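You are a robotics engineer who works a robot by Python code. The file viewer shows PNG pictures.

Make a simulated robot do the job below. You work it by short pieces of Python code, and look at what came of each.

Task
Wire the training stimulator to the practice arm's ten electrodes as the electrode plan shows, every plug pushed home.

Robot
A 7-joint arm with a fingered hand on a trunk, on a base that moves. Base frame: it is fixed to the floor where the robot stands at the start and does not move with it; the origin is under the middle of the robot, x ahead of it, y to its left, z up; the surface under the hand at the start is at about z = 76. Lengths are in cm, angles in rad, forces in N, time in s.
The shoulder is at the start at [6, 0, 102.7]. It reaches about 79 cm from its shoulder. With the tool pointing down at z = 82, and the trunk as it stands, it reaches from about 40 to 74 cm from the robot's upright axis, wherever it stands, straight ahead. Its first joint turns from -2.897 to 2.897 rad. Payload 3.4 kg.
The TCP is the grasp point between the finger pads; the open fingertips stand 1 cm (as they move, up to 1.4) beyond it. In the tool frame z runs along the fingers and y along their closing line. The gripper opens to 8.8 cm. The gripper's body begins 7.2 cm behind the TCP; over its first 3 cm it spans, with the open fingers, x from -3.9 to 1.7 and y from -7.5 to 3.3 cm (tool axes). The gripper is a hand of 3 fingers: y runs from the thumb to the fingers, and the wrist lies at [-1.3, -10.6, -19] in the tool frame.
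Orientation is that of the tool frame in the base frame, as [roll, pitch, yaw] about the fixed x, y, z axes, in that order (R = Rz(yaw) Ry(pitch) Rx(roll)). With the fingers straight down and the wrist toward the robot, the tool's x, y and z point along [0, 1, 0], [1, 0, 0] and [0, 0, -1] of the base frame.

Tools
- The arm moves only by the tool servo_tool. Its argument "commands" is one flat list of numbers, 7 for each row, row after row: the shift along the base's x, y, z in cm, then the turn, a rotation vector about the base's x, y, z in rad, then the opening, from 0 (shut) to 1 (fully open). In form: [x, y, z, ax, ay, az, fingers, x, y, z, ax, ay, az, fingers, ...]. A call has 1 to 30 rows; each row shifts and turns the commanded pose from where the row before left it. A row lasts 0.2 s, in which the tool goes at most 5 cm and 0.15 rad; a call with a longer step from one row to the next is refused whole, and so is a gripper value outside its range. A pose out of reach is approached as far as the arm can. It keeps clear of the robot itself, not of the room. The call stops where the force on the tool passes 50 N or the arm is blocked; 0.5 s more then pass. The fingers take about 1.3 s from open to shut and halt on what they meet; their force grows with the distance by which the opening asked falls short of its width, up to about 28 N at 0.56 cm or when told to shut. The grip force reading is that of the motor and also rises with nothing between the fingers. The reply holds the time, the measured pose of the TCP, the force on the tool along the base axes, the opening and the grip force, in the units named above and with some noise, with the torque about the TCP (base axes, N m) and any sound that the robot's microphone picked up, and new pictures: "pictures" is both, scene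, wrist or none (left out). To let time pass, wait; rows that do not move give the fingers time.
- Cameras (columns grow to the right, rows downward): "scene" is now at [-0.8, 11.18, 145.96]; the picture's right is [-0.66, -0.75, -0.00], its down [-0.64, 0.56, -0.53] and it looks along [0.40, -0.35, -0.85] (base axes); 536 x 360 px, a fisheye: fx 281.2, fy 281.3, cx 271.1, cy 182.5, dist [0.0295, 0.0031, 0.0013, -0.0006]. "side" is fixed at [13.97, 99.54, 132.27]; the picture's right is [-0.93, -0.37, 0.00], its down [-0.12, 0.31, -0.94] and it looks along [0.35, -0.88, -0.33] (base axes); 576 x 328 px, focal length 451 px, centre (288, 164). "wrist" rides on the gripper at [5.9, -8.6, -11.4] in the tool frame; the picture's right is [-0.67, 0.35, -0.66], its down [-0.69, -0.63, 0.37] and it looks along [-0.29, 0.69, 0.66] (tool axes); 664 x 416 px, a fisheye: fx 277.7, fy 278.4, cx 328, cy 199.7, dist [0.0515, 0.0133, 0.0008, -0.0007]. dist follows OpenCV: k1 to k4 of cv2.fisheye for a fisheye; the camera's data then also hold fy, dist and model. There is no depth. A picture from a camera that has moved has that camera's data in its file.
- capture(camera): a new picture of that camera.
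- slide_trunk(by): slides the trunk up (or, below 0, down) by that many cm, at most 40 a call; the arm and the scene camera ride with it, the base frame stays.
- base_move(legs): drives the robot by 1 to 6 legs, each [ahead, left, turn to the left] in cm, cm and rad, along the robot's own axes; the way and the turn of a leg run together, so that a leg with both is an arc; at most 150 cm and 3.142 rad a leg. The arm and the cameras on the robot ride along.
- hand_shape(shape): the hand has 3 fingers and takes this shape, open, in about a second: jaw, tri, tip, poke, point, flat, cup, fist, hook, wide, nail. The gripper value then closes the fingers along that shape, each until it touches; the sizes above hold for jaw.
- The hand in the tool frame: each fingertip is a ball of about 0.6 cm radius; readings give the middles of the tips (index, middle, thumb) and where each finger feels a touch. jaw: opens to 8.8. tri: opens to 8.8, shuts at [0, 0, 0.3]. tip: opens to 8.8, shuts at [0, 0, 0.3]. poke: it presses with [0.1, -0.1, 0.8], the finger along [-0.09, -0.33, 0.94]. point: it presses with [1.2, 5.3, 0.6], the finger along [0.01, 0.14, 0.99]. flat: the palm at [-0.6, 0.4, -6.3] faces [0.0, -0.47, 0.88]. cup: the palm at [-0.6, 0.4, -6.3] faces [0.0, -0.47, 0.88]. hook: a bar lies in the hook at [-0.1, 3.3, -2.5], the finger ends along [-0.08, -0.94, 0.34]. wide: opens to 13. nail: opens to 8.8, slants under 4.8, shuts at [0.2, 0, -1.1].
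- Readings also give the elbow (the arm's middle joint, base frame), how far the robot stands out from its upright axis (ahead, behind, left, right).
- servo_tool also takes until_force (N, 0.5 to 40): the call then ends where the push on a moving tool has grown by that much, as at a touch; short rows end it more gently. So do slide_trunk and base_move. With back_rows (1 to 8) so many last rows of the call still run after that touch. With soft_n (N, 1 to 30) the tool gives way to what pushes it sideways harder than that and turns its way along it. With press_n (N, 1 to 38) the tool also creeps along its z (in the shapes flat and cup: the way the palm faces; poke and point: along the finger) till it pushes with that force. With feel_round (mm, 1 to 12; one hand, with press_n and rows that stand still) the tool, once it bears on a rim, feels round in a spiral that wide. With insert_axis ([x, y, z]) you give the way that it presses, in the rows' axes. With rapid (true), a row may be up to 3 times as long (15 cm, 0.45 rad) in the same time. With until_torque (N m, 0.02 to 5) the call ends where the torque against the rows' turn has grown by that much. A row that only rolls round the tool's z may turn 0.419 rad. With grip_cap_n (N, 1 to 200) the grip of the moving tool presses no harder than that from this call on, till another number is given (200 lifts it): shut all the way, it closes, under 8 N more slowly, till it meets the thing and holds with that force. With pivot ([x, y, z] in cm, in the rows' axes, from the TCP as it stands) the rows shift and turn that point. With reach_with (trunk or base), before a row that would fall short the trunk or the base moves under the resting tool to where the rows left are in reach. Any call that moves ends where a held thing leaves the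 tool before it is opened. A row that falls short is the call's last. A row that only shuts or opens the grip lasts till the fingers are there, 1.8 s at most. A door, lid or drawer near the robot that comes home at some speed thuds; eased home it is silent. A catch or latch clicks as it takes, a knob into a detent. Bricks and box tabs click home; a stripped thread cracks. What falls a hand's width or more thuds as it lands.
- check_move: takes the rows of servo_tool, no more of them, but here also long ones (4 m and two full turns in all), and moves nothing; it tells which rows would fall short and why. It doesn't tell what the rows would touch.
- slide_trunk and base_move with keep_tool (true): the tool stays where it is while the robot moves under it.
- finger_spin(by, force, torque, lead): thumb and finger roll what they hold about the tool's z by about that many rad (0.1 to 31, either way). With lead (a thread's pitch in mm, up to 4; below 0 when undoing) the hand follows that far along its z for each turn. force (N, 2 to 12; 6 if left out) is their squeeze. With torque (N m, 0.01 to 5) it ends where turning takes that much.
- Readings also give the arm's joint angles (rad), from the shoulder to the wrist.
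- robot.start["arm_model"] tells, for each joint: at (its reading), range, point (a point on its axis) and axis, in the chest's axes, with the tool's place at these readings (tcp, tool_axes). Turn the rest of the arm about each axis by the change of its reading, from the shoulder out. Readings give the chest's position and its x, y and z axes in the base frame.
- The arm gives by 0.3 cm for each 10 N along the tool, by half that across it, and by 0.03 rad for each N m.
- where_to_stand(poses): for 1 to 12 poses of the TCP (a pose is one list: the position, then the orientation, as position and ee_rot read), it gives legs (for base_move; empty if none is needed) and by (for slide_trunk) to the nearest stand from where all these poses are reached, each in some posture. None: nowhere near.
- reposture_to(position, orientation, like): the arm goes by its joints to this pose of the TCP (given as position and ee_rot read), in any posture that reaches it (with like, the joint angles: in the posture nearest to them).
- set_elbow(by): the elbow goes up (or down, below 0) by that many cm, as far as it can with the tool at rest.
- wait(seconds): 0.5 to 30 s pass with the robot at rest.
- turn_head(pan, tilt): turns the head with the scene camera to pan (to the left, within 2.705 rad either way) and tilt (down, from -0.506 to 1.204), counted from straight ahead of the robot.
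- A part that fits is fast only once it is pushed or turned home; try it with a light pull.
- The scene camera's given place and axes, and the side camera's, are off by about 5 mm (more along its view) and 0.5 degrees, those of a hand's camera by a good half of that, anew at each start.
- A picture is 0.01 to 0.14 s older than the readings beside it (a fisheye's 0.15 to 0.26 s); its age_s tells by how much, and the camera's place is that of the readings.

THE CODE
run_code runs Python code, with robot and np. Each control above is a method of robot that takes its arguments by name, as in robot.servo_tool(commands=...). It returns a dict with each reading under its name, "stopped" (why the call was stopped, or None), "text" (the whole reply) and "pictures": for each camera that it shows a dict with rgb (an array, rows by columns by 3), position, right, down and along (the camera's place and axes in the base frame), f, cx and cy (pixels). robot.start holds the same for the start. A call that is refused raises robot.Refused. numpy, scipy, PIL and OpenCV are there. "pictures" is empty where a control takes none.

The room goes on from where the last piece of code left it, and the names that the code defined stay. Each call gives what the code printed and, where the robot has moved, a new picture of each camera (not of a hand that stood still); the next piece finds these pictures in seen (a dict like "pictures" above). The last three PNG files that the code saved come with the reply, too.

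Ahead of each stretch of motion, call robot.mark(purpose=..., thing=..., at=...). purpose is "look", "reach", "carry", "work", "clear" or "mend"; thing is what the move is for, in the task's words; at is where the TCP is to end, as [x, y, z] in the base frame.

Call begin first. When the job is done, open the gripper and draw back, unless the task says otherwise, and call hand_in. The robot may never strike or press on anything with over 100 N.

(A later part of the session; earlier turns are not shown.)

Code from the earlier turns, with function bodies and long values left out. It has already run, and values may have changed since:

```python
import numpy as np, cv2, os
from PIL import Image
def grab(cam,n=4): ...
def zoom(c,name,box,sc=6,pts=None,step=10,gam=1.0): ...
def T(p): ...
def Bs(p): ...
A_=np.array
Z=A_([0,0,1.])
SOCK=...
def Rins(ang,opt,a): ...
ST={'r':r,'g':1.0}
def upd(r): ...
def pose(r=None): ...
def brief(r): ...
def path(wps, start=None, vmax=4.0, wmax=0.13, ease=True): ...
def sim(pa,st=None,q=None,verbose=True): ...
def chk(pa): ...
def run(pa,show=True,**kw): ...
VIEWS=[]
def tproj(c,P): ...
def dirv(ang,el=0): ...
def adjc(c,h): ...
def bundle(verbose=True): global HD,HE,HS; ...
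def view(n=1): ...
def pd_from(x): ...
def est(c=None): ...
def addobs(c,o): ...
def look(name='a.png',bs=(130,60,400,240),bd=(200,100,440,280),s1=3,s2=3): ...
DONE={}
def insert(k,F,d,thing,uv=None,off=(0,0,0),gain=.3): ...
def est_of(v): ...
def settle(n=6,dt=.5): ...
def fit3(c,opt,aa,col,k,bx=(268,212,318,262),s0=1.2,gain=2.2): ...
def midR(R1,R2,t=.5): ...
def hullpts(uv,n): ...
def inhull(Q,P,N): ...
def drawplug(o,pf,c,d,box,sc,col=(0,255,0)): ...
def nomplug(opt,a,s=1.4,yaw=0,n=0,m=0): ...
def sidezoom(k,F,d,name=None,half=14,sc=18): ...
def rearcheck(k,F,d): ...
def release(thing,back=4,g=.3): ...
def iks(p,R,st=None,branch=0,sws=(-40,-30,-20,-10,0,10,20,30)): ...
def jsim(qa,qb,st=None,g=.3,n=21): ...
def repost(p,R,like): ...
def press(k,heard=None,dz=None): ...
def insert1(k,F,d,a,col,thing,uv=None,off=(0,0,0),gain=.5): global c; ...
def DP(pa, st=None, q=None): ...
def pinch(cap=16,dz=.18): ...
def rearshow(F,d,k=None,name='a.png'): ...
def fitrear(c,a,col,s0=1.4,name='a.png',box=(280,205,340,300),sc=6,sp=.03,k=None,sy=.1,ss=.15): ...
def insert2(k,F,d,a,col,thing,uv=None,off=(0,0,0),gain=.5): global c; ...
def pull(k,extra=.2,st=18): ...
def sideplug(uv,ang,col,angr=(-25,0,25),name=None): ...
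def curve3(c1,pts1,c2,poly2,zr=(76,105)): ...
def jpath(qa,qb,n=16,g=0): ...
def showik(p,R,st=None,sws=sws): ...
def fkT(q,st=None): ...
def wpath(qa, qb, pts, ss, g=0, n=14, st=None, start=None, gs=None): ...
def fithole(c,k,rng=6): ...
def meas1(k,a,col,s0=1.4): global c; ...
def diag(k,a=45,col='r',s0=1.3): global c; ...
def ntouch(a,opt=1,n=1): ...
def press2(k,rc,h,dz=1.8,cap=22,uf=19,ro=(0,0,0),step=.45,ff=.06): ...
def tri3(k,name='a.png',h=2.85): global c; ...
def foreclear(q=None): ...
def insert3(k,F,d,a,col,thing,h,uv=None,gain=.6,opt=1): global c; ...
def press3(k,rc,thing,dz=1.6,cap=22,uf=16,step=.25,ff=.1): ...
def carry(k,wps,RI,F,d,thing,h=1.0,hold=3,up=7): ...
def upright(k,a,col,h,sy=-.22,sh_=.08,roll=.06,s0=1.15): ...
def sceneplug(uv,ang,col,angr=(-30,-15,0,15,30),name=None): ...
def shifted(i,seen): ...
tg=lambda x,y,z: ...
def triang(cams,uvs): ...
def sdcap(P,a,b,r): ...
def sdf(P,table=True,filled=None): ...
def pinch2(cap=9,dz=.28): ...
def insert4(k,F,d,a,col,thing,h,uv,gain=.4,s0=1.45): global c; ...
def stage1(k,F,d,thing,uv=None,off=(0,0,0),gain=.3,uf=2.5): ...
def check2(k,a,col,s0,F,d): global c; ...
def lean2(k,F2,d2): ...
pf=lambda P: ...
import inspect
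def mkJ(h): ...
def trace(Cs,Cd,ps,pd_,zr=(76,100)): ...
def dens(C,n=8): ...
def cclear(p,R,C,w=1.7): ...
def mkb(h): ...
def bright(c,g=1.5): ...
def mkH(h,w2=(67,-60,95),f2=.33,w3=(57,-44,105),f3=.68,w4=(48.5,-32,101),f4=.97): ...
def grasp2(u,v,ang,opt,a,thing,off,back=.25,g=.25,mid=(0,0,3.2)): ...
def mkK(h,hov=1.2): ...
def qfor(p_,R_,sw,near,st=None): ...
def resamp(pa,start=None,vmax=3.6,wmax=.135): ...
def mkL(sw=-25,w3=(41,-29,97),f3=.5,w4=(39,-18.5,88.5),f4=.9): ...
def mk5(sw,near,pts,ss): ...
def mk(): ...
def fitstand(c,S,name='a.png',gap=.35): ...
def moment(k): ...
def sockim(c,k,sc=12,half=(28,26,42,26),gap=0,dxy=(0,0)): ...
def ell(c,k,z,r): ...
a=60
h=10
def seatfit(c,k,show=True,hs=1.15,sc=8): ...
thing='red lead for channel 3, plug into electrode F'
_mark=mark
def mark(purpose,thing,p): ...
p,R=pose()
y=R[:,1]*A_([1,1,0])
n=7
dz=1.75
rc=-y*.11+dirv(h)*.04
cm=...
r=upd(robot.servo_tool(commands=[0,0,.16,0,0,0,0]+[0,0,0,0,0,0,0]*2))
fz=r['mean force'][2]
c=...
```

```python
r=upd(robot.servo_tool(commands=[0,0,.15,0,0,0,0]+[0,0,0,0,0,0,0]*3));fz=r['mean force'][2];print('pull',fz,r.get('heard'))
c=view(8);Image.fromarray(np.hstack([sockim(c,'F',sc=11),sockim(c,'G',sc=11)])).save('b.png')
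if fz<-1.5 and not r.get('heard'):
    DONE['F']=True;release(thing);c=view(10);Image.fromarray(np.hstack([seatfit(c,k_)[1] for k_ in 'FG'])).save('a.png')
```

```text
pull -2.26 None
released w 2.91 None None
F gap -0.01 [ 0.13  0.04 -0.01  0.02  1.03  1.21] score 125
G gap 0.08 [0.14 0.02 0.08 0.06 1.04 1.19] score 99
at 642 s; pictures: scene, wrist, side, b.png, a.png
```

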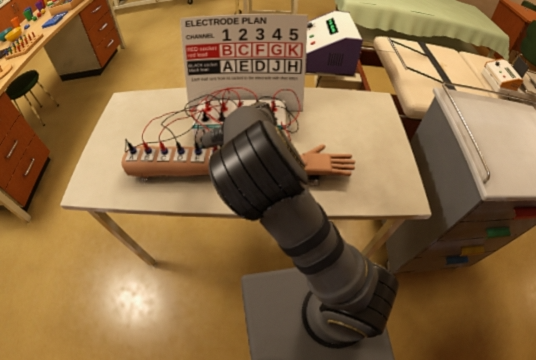

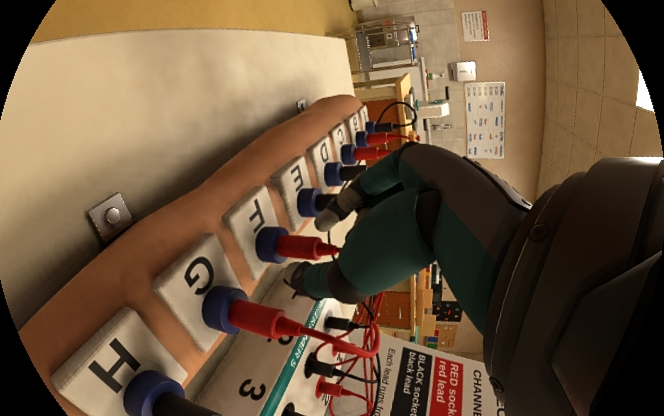

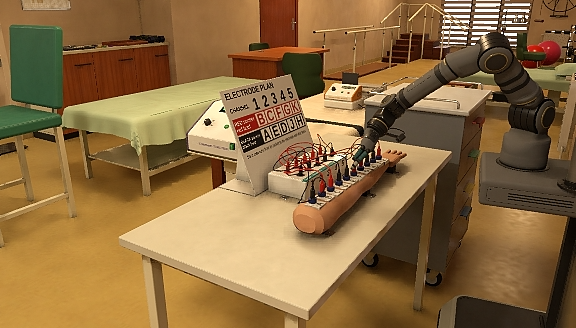

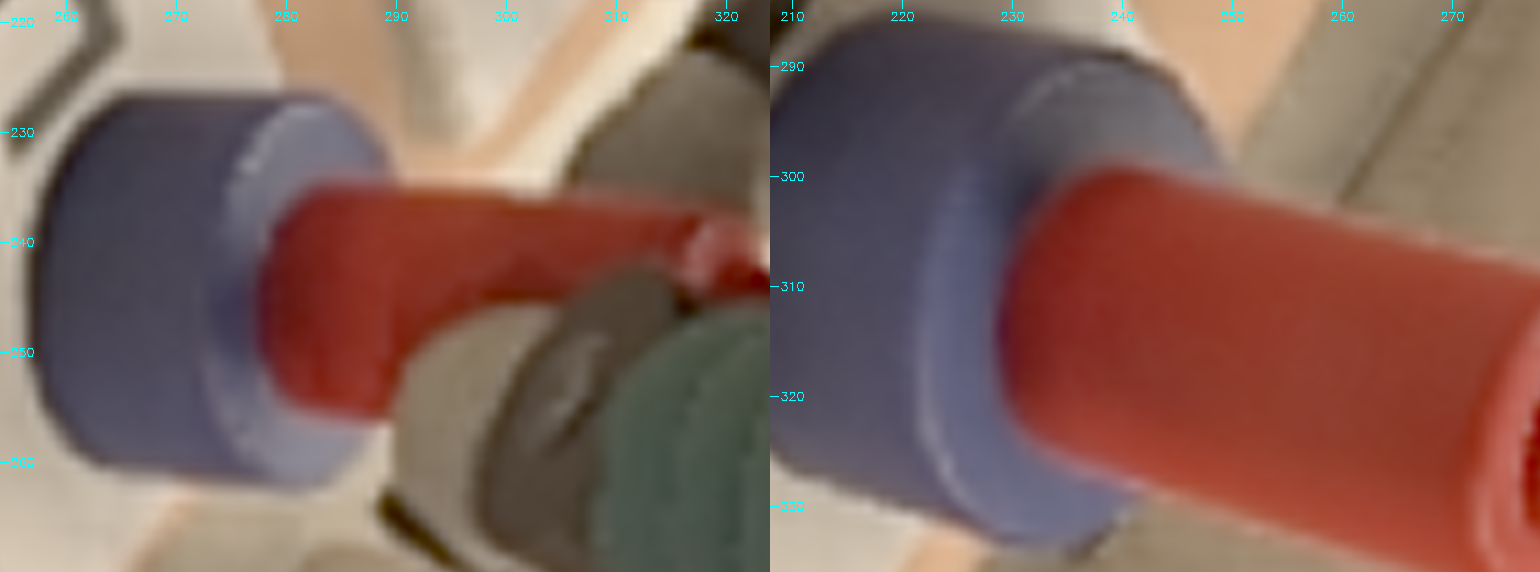

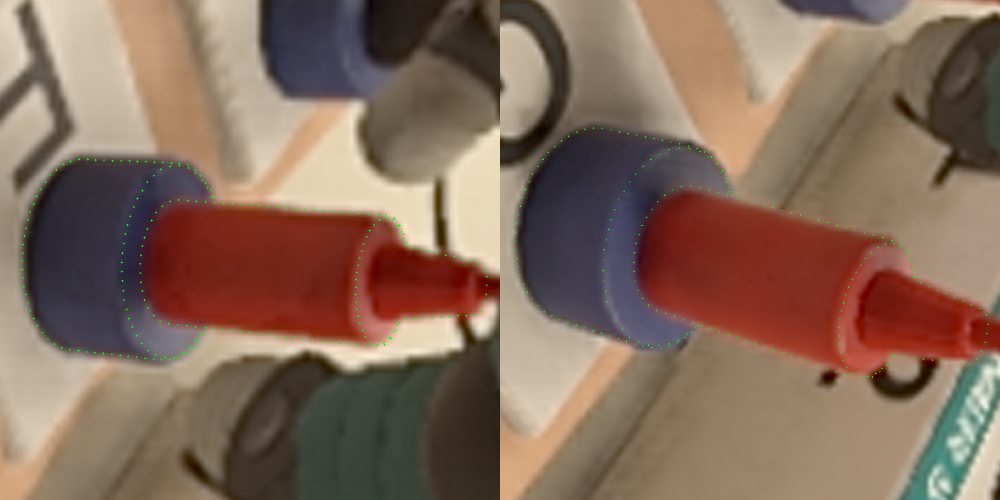

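```python
def pick_views(k,tmin,n=3,dmax=40):
    out=[]
    for i,v in enumerate(VIEWS):
        if v['r']['t']<tmin: continue
        cam=T(v['position']);dv=SOCK[k]-cam;dist=np.linalg.norm(dv);el=np.degrees(np.arcsin(-dv[2]/dist));u_=tproj(v,[SOCK[k],SOCK[k]+Z*3]);
        if dist>dmax or el>38 or el<2 or (T(v['along'])@dv)/dist<.35: continue
        if not((u_[:,0]>45)&(u_[:,0]<620)&(u_[:,1]>20)&(u_[:,1]<396)).all(): continue
        hand=((u_[:,0]>280)&(u_[:,1]>140)&(u_[:,1]<310))|((u_[:,0]>480)&(u_[:,1]>150))
        if hand.any(): continue
        out.append((dist,i,el))
    out.sort();res=[];ts=[]
    for d_,i,el in out:
        if all(abs(VIEWS[i]['r']['t']-t_)>4 for t_ in ts):res.append((i,round(d_),round(el),VIEWS[i]['r']['t']));ts.append(VIEWS[i]['r']['t'])
    return res[:n]
for k_ in list('ABCDEGHJK')+['b1','b2','b3','b4','b5','r1','r2','r3','r4','r5']:
    print(k_,pick_views(k_,578 if k_!='r5' else 606,n=4))
```

```text
A [(184, 31, 7, 592.3), (182, 34, 13, 586.4), (205, 38, 12, 627.0), (191, 38, 9, 612.4)]
B [(183, 30, 15, 586.4), (207, 33, 14, 628.1), (203, 34, 14, 624.0), (195, 34, 8, 616.9)]
C [(183, 27, 18, 586.4)]
D [(183, 24, 21, 586.4)]
E [(183, 21, 24, 586.4)]
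G [(199, 13, 19, 619.2), (213, 13, 36, 636.2), (191, 14, 30, 612.4), (216, 14, 38, 641.6)]
H [(184, 21, 13, 592.3)]
J []
K []
b1 [(205, 31, 21, 627.0), (215, 31, 20, 640.0), (199, 32, 12, 619.2), (210, 32, 22, 634.3)]
b2 [(186, 28, 12, 601.5), (189, 28, 10, 607.2), (212, 29, 21, 636.2), (205, 29, 23, 627.0)]
b3 [(186, 23, 14, 601.5), (189, 23, 12, 607.2), (184, 34, 12, 592.3), (183, 35, 18, 586.4)]
b4 [(185, 19, 22, 599.4), (184, 35, 11, 592.3), (183, 36, 18, 586.4)]
b5 [(184, 38, 11, 592.3), (183, 38, 17, 586.4)]
r1 [(186, 35, 10, 601.5), (189, 35, 8, 607.2), (205, 35, 18, 627.0), (215, 35, 17, 640.0)]
r2 [(214, 33, 19, 638.4), (205, 33, 20, 627.0), (199, 33, 11, 619.2), (210, 33, 21, 634.3)]
r3 [(184, 39, 10, 592.3)]
r4 [(184, 40, 10, 592.3)]
r5 []
at 642 s; pictures: none, as the robot has not moved
```

```python
mark=_mark;p,R=pose();RE=Rins(-10,1,55);pE=A_([33.5,-22,97.])
pa=path([(p-R[:,2]*3.2-dirv(10)*.6,R,.3),(p+A_([-6,-1,6.5]),midR(R,RE,.3),.5),(pE,RE,1.0)],vmax=3.4);pa+=pa[-1:]*3;sim(pa);t=chk(pa)
if t.startswith('every'):
    mark('clear','wired stimulator and practice arm',pE);r=run(pa);c=view(10);Image.fromarray(zoom(c,None,(60,0,440,416),3,step=40,gam=.7)).save('a.png');look('l.png',bs=(110,50,380,230))
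```

```text
n=9 margin 0.19 dq 0.66 hand 1.8 (row 0) forearm 13.0 wristR 26 sw -26..24 qend [-1.83 -0.44 -1.06  2.37 -1.44  0.42  0.41]
  check: every row is in reach
t 644.0 stop: None | p [ 33.64 -22.04  97.07] F [0.4 0.3 0.5] Tq [-0.02 -0.01 -0.01] w 8.8 gf 0.0 q [-0.25 -0.18  0.36  2.38 -2.88 -0.08  2.09]
    {'mean force': [0.12, -0.36, -0.38], 'fingertips': [[-0.04, 4.88, 0.2], [-0.76, -0.33, -3.93], [0.05, -5.0, 0.12]], "joints allow a turn about the tool's z of": [0.349, -0.698]}
at 644 s; pictures: scene, wrist, side, a.png, l.png
```

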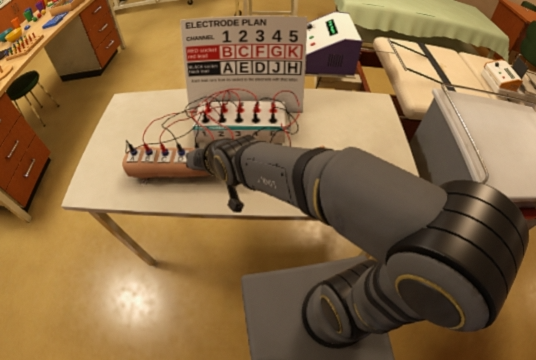

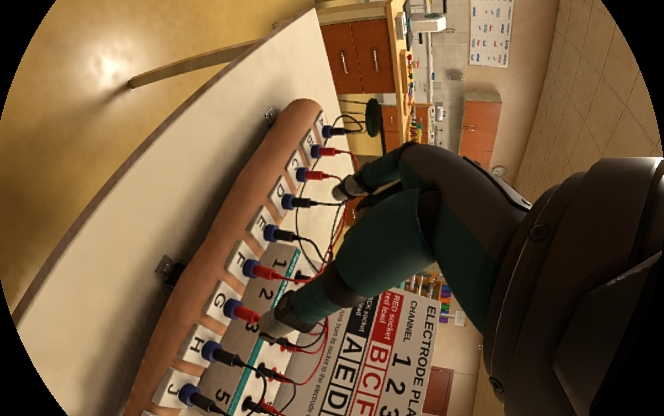

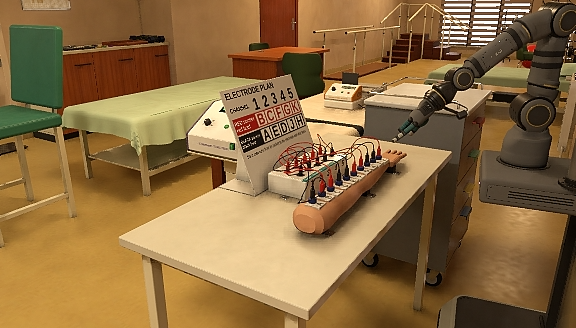

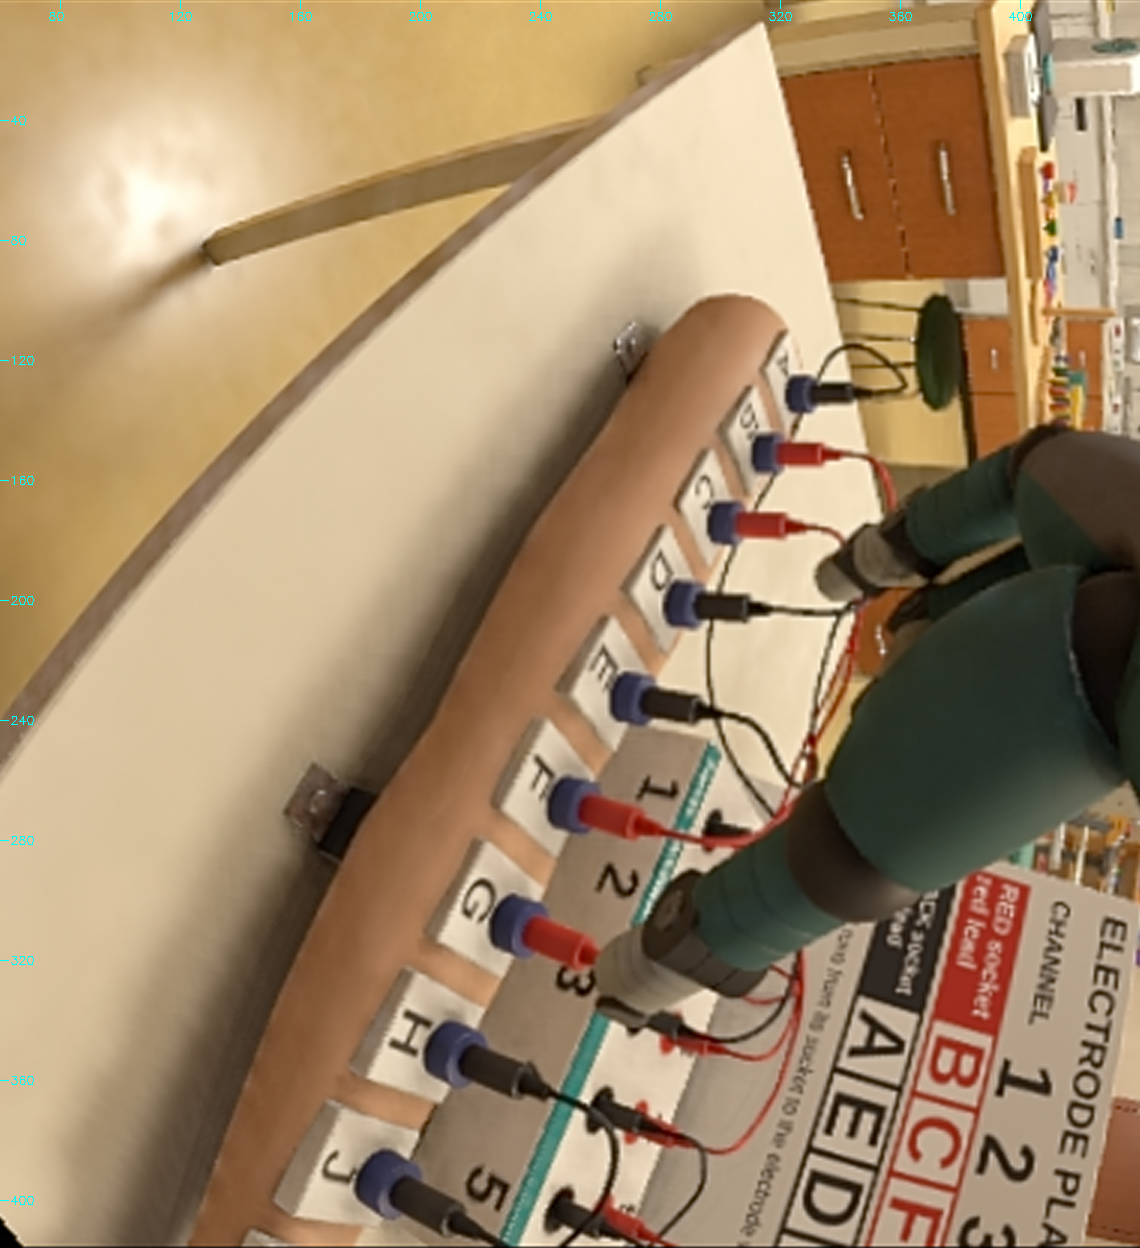

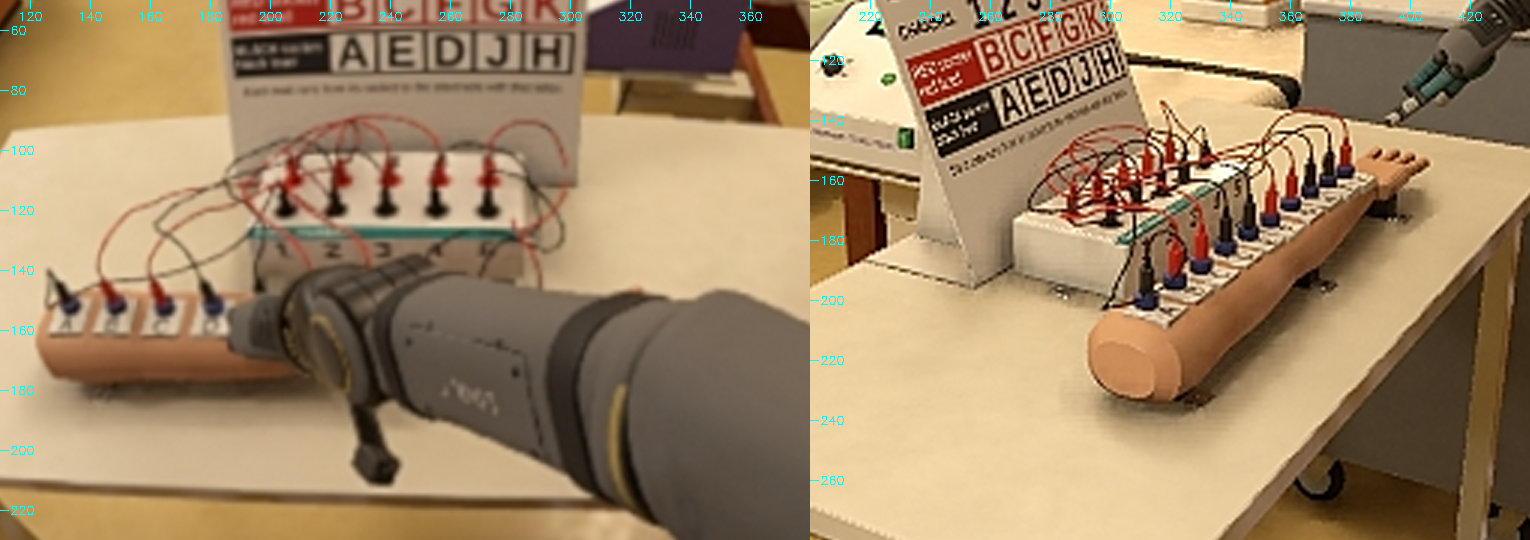

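```python
def upright_crop(v,k,px=300,span=5.0):
    S=SOCK[k];cam=T(v['position']);vd=S+Z*1-cam;dist=np.linalg.norm(vd);vd/=dist;e1=np.cross(vd,Z);e1/=np.linalg.norm(e1);e2=np.cross(e1,vd)
    g=np.linspace(-.5,.5,px)*span;P=(S+Z*1.0)[None,None]+g[None,:,None]*e1*.8-g[:,None,None]*e2;uv=tproj(v,P.reshape(-1,3)).reshape(px,px,2).astype(np.float32)
    o=cv2.remap(np.asarray(v['rgb']).astype(np.uint8),uv[...,0],uv[...,1],cv2.INTER_CUBIC);o=((o/255.)**.65*255).astype(np.uint8);o=cv2.resize(o,(int(px*.8),px));cv2.putText(o,'%s t=%.0f'%(k,v['r']['t']),(4,18),0,.55,(0,160,0),2);return o
src=inspect.getsource(seatfit).replace('((x[5]-hs)/.1)**2*.5','((x[5]-hs)/.02)**2*.5').replace('hs=1.15','hs=1.17');exec(src)
i586=[i for i,v in enumerate(VIEWS) if abs(v['r']['t']-586.4)<.3][-1];iL=len(VIEWS)-1
for k_ in 'ABCDEFGHJ': seatfit(VIEWS[iL],k_)
print('older');[seatfit(VIEWS[i586],k_) for k_ in 'AB']
i607=[i for i,v in enumerate(VIEWS) if abs(v['r']['t']-607.2)<.3][-1];i599=185
print([(i,VIEWS[i]['r']['t']) for i in range(176,192)])
iK=[i for i,v in enumerate(VIEWS) if abs(v['r']['t']-575.6)<.3][-1]
row1=[upright_crop(VIEWS[i586],k_) for k_ in 'ABCDE'];row2=[upright_crop(VIEWS[iL-1],'F'),upright_crop(VIEWS[199],'G'),upright_crop(VIEWS[i586],'H'),upright_crop(VIEWS[i586],'J'),upright_crop(VIEWS[iK],'K')]
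row3=[upright_crop(VIEWS[i],k_) for k_,i in (('b1',i586),('b2',i607),('b3',i607),('b4',i607),('b5',i607))];row4=[upright_crop(VIEWS[i],k_) for k_,i in (('r1',205),('r2',205),('r3',185),('r4',185),('r5',i607))]
Image.fromarray(np.vstack([np.hstack(r_) for r_ in (row1,row2,row3,row4)])).save('a.png')
```

```text
A gap 0.10 [-0.27 -0.48  0.1  -0.02  1.    1.17] score 134
B gap 0.10 [-0.26 -0.35  0.1  -0.01  0.99  1.17] score 136
C gap 0.08 [-0.25 -0.35  0.08 -0.01  1.    1.17] score 138
D gap 0.13 [-0.25 -0.33  0.13 -0.05  0.99  1.17] score 139
E gap 0.07 [-0.23 -0.34  0.07  0.    1.    1.17] score 134
F gap 0.03 [-0.2  -0.29  0.03  0.03  1.01  1.17] score 117
G gap 0.11 [-0.16 -0.35  0.11  0.04  1.02  1.17] score 115
H gap 0.12 [-0.15 -0.32  0.12 -0.06  1.02  1.17] score 114
J gap 0.04 [-0.11 -0.28  0.04 -0.04  1.02  1.18] score 112
older
A gap 0.07 [-0.07  0.05  0.07 -0.02  1.02  1.17] score 107
B gap 0.10 [-0.06  0.11  0.1  -0.01  1.01  1.16] score 136
[(176, 563.7), (177, 569.1), (178, 571.2), (179, 571.2), (180, 572.1), (181, 575.6), (182, 586.4), (183, 586.4), (184, 592.3), (185, 599.4), (186, 601.5), (187, 601.5), (188, 605.4), (189, 607.2), (190, 610.5), (191, 612.4)]
at 644 s; pictures: a.png
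```

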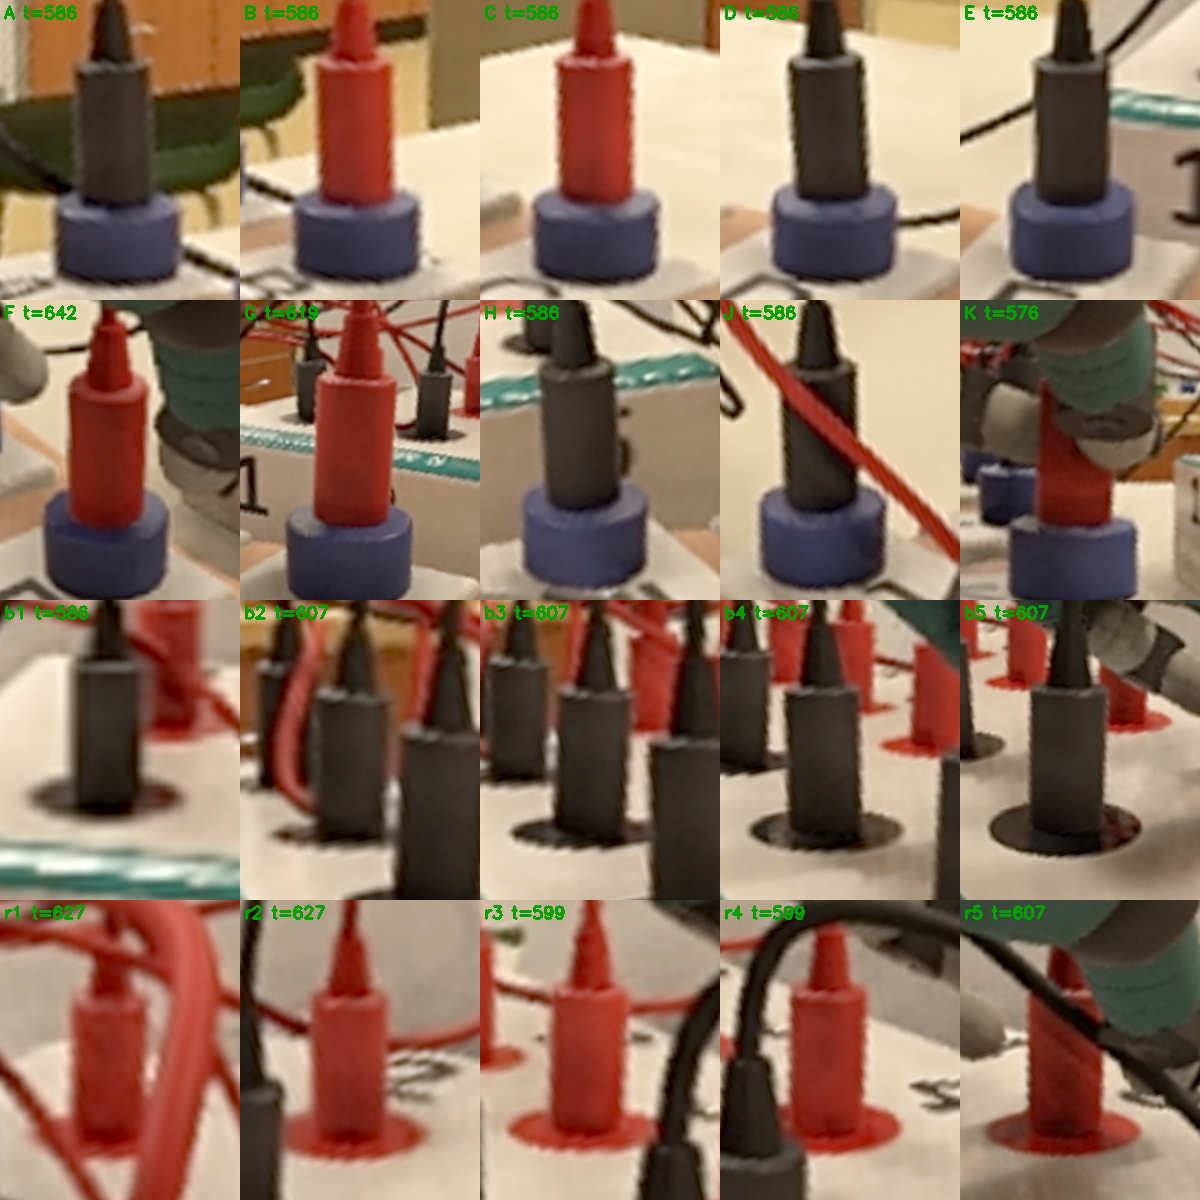

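```python
Cd=adjc(grab('side',12),HD);ks=['F','G','H','J','K','r5','b5','b4','r4']
Image.fromarray(zoom(Cd,None,(305,128,392,182),16,pts=tproj(Cd,[SOCK[k_]+Z*z_ for k_ in ks for z_ in (0,2.5)]),step=10,gam=.75)).save('a.png')
Cs=adjc(grab('scene',8),HS);Image.fromarray(zoom(Cs,None,(120,15,315,175),7,step=20,gam=.8)).save('b.png')
```

```text
at 644 s; pictures: a.png, b.png
```

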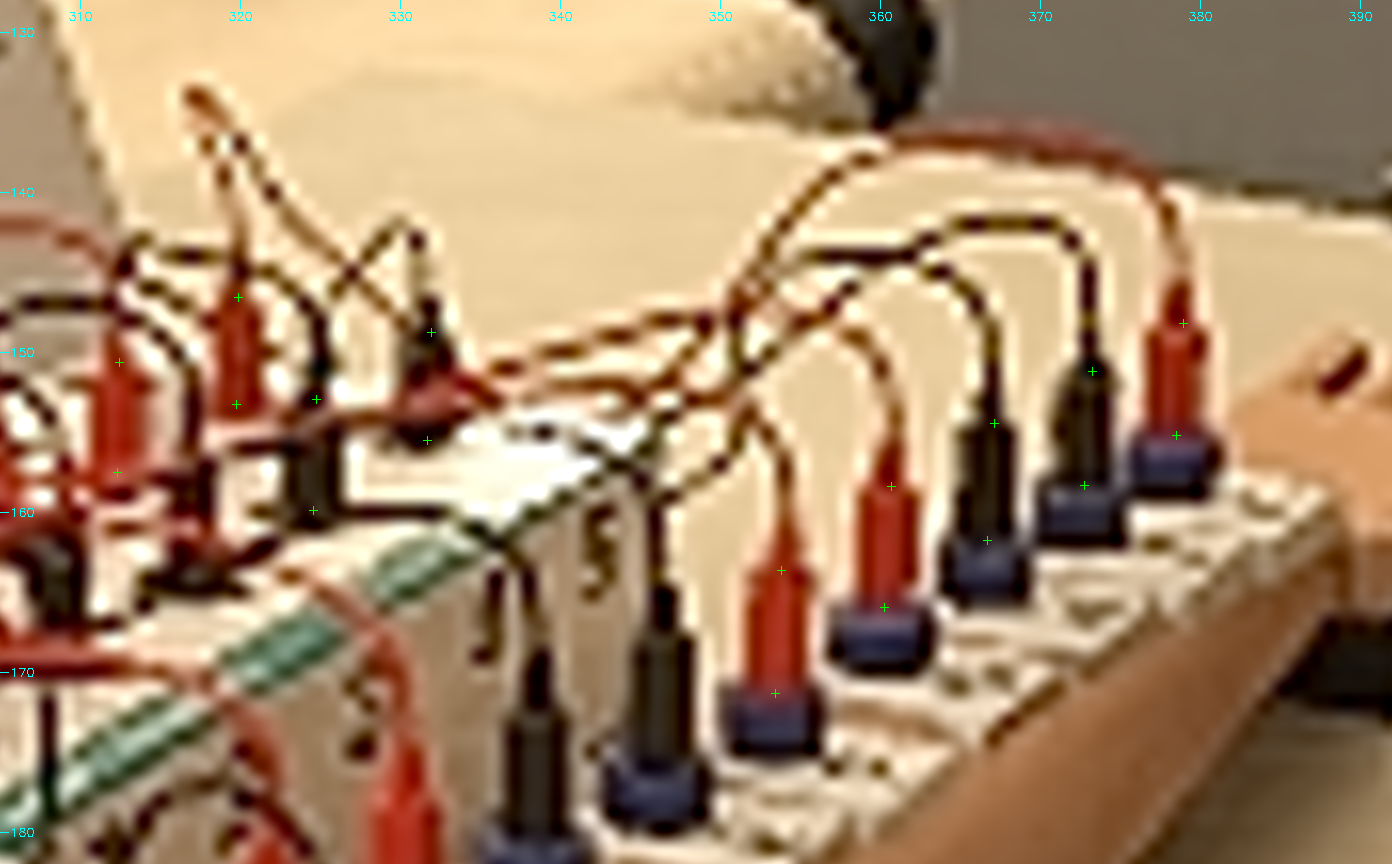

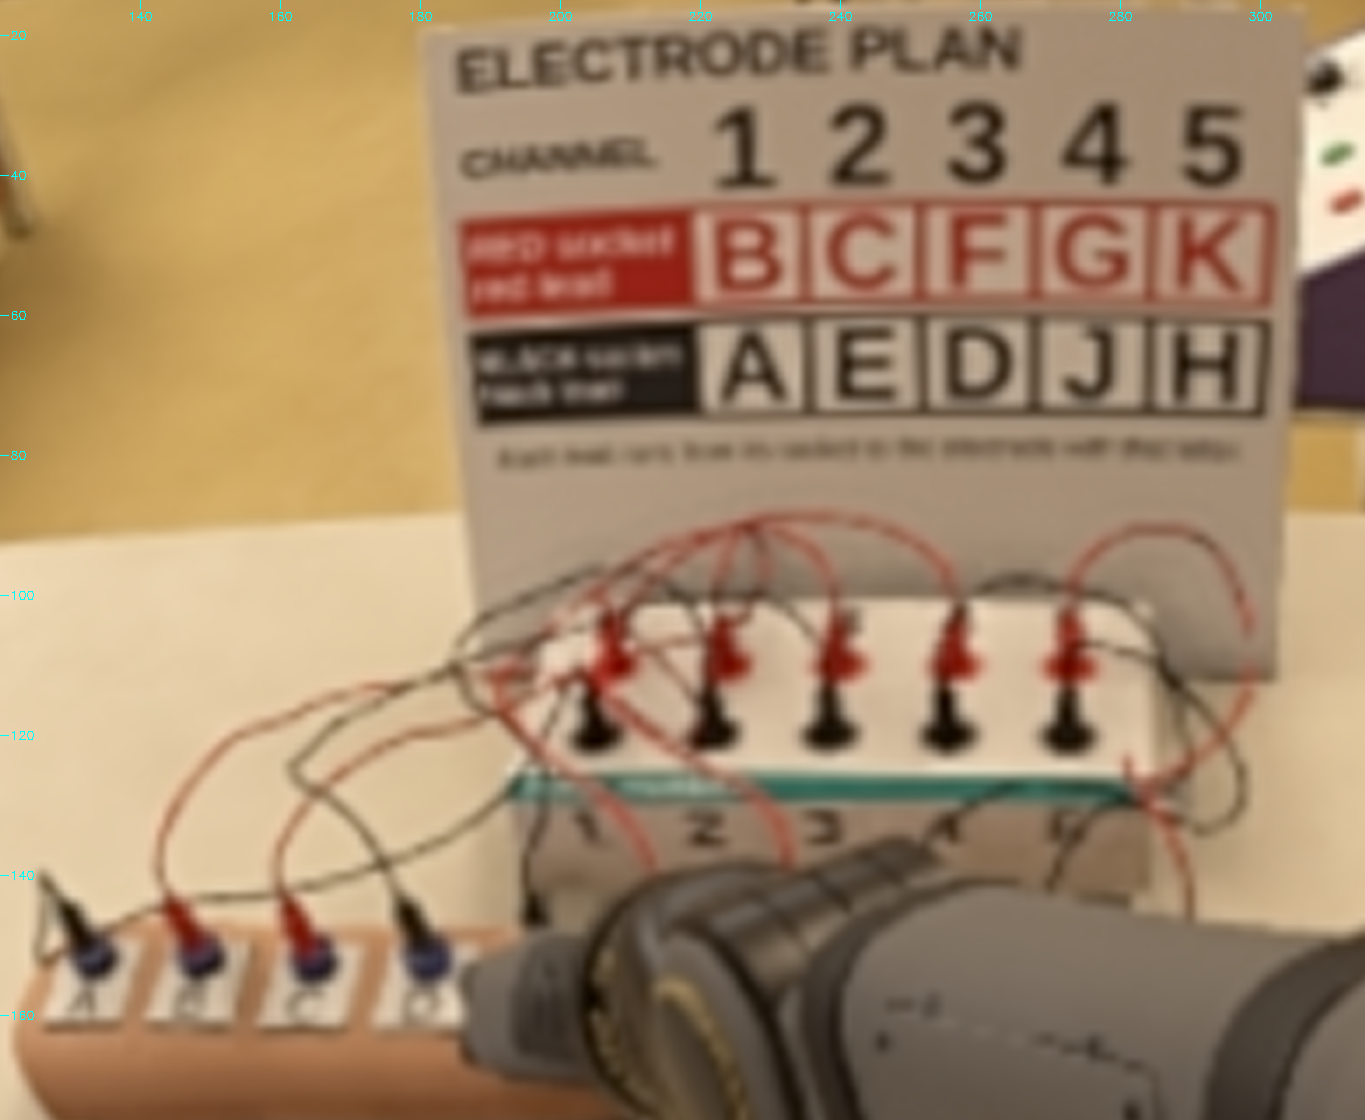

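Request:
hand_in()

```text
Handed in.
```

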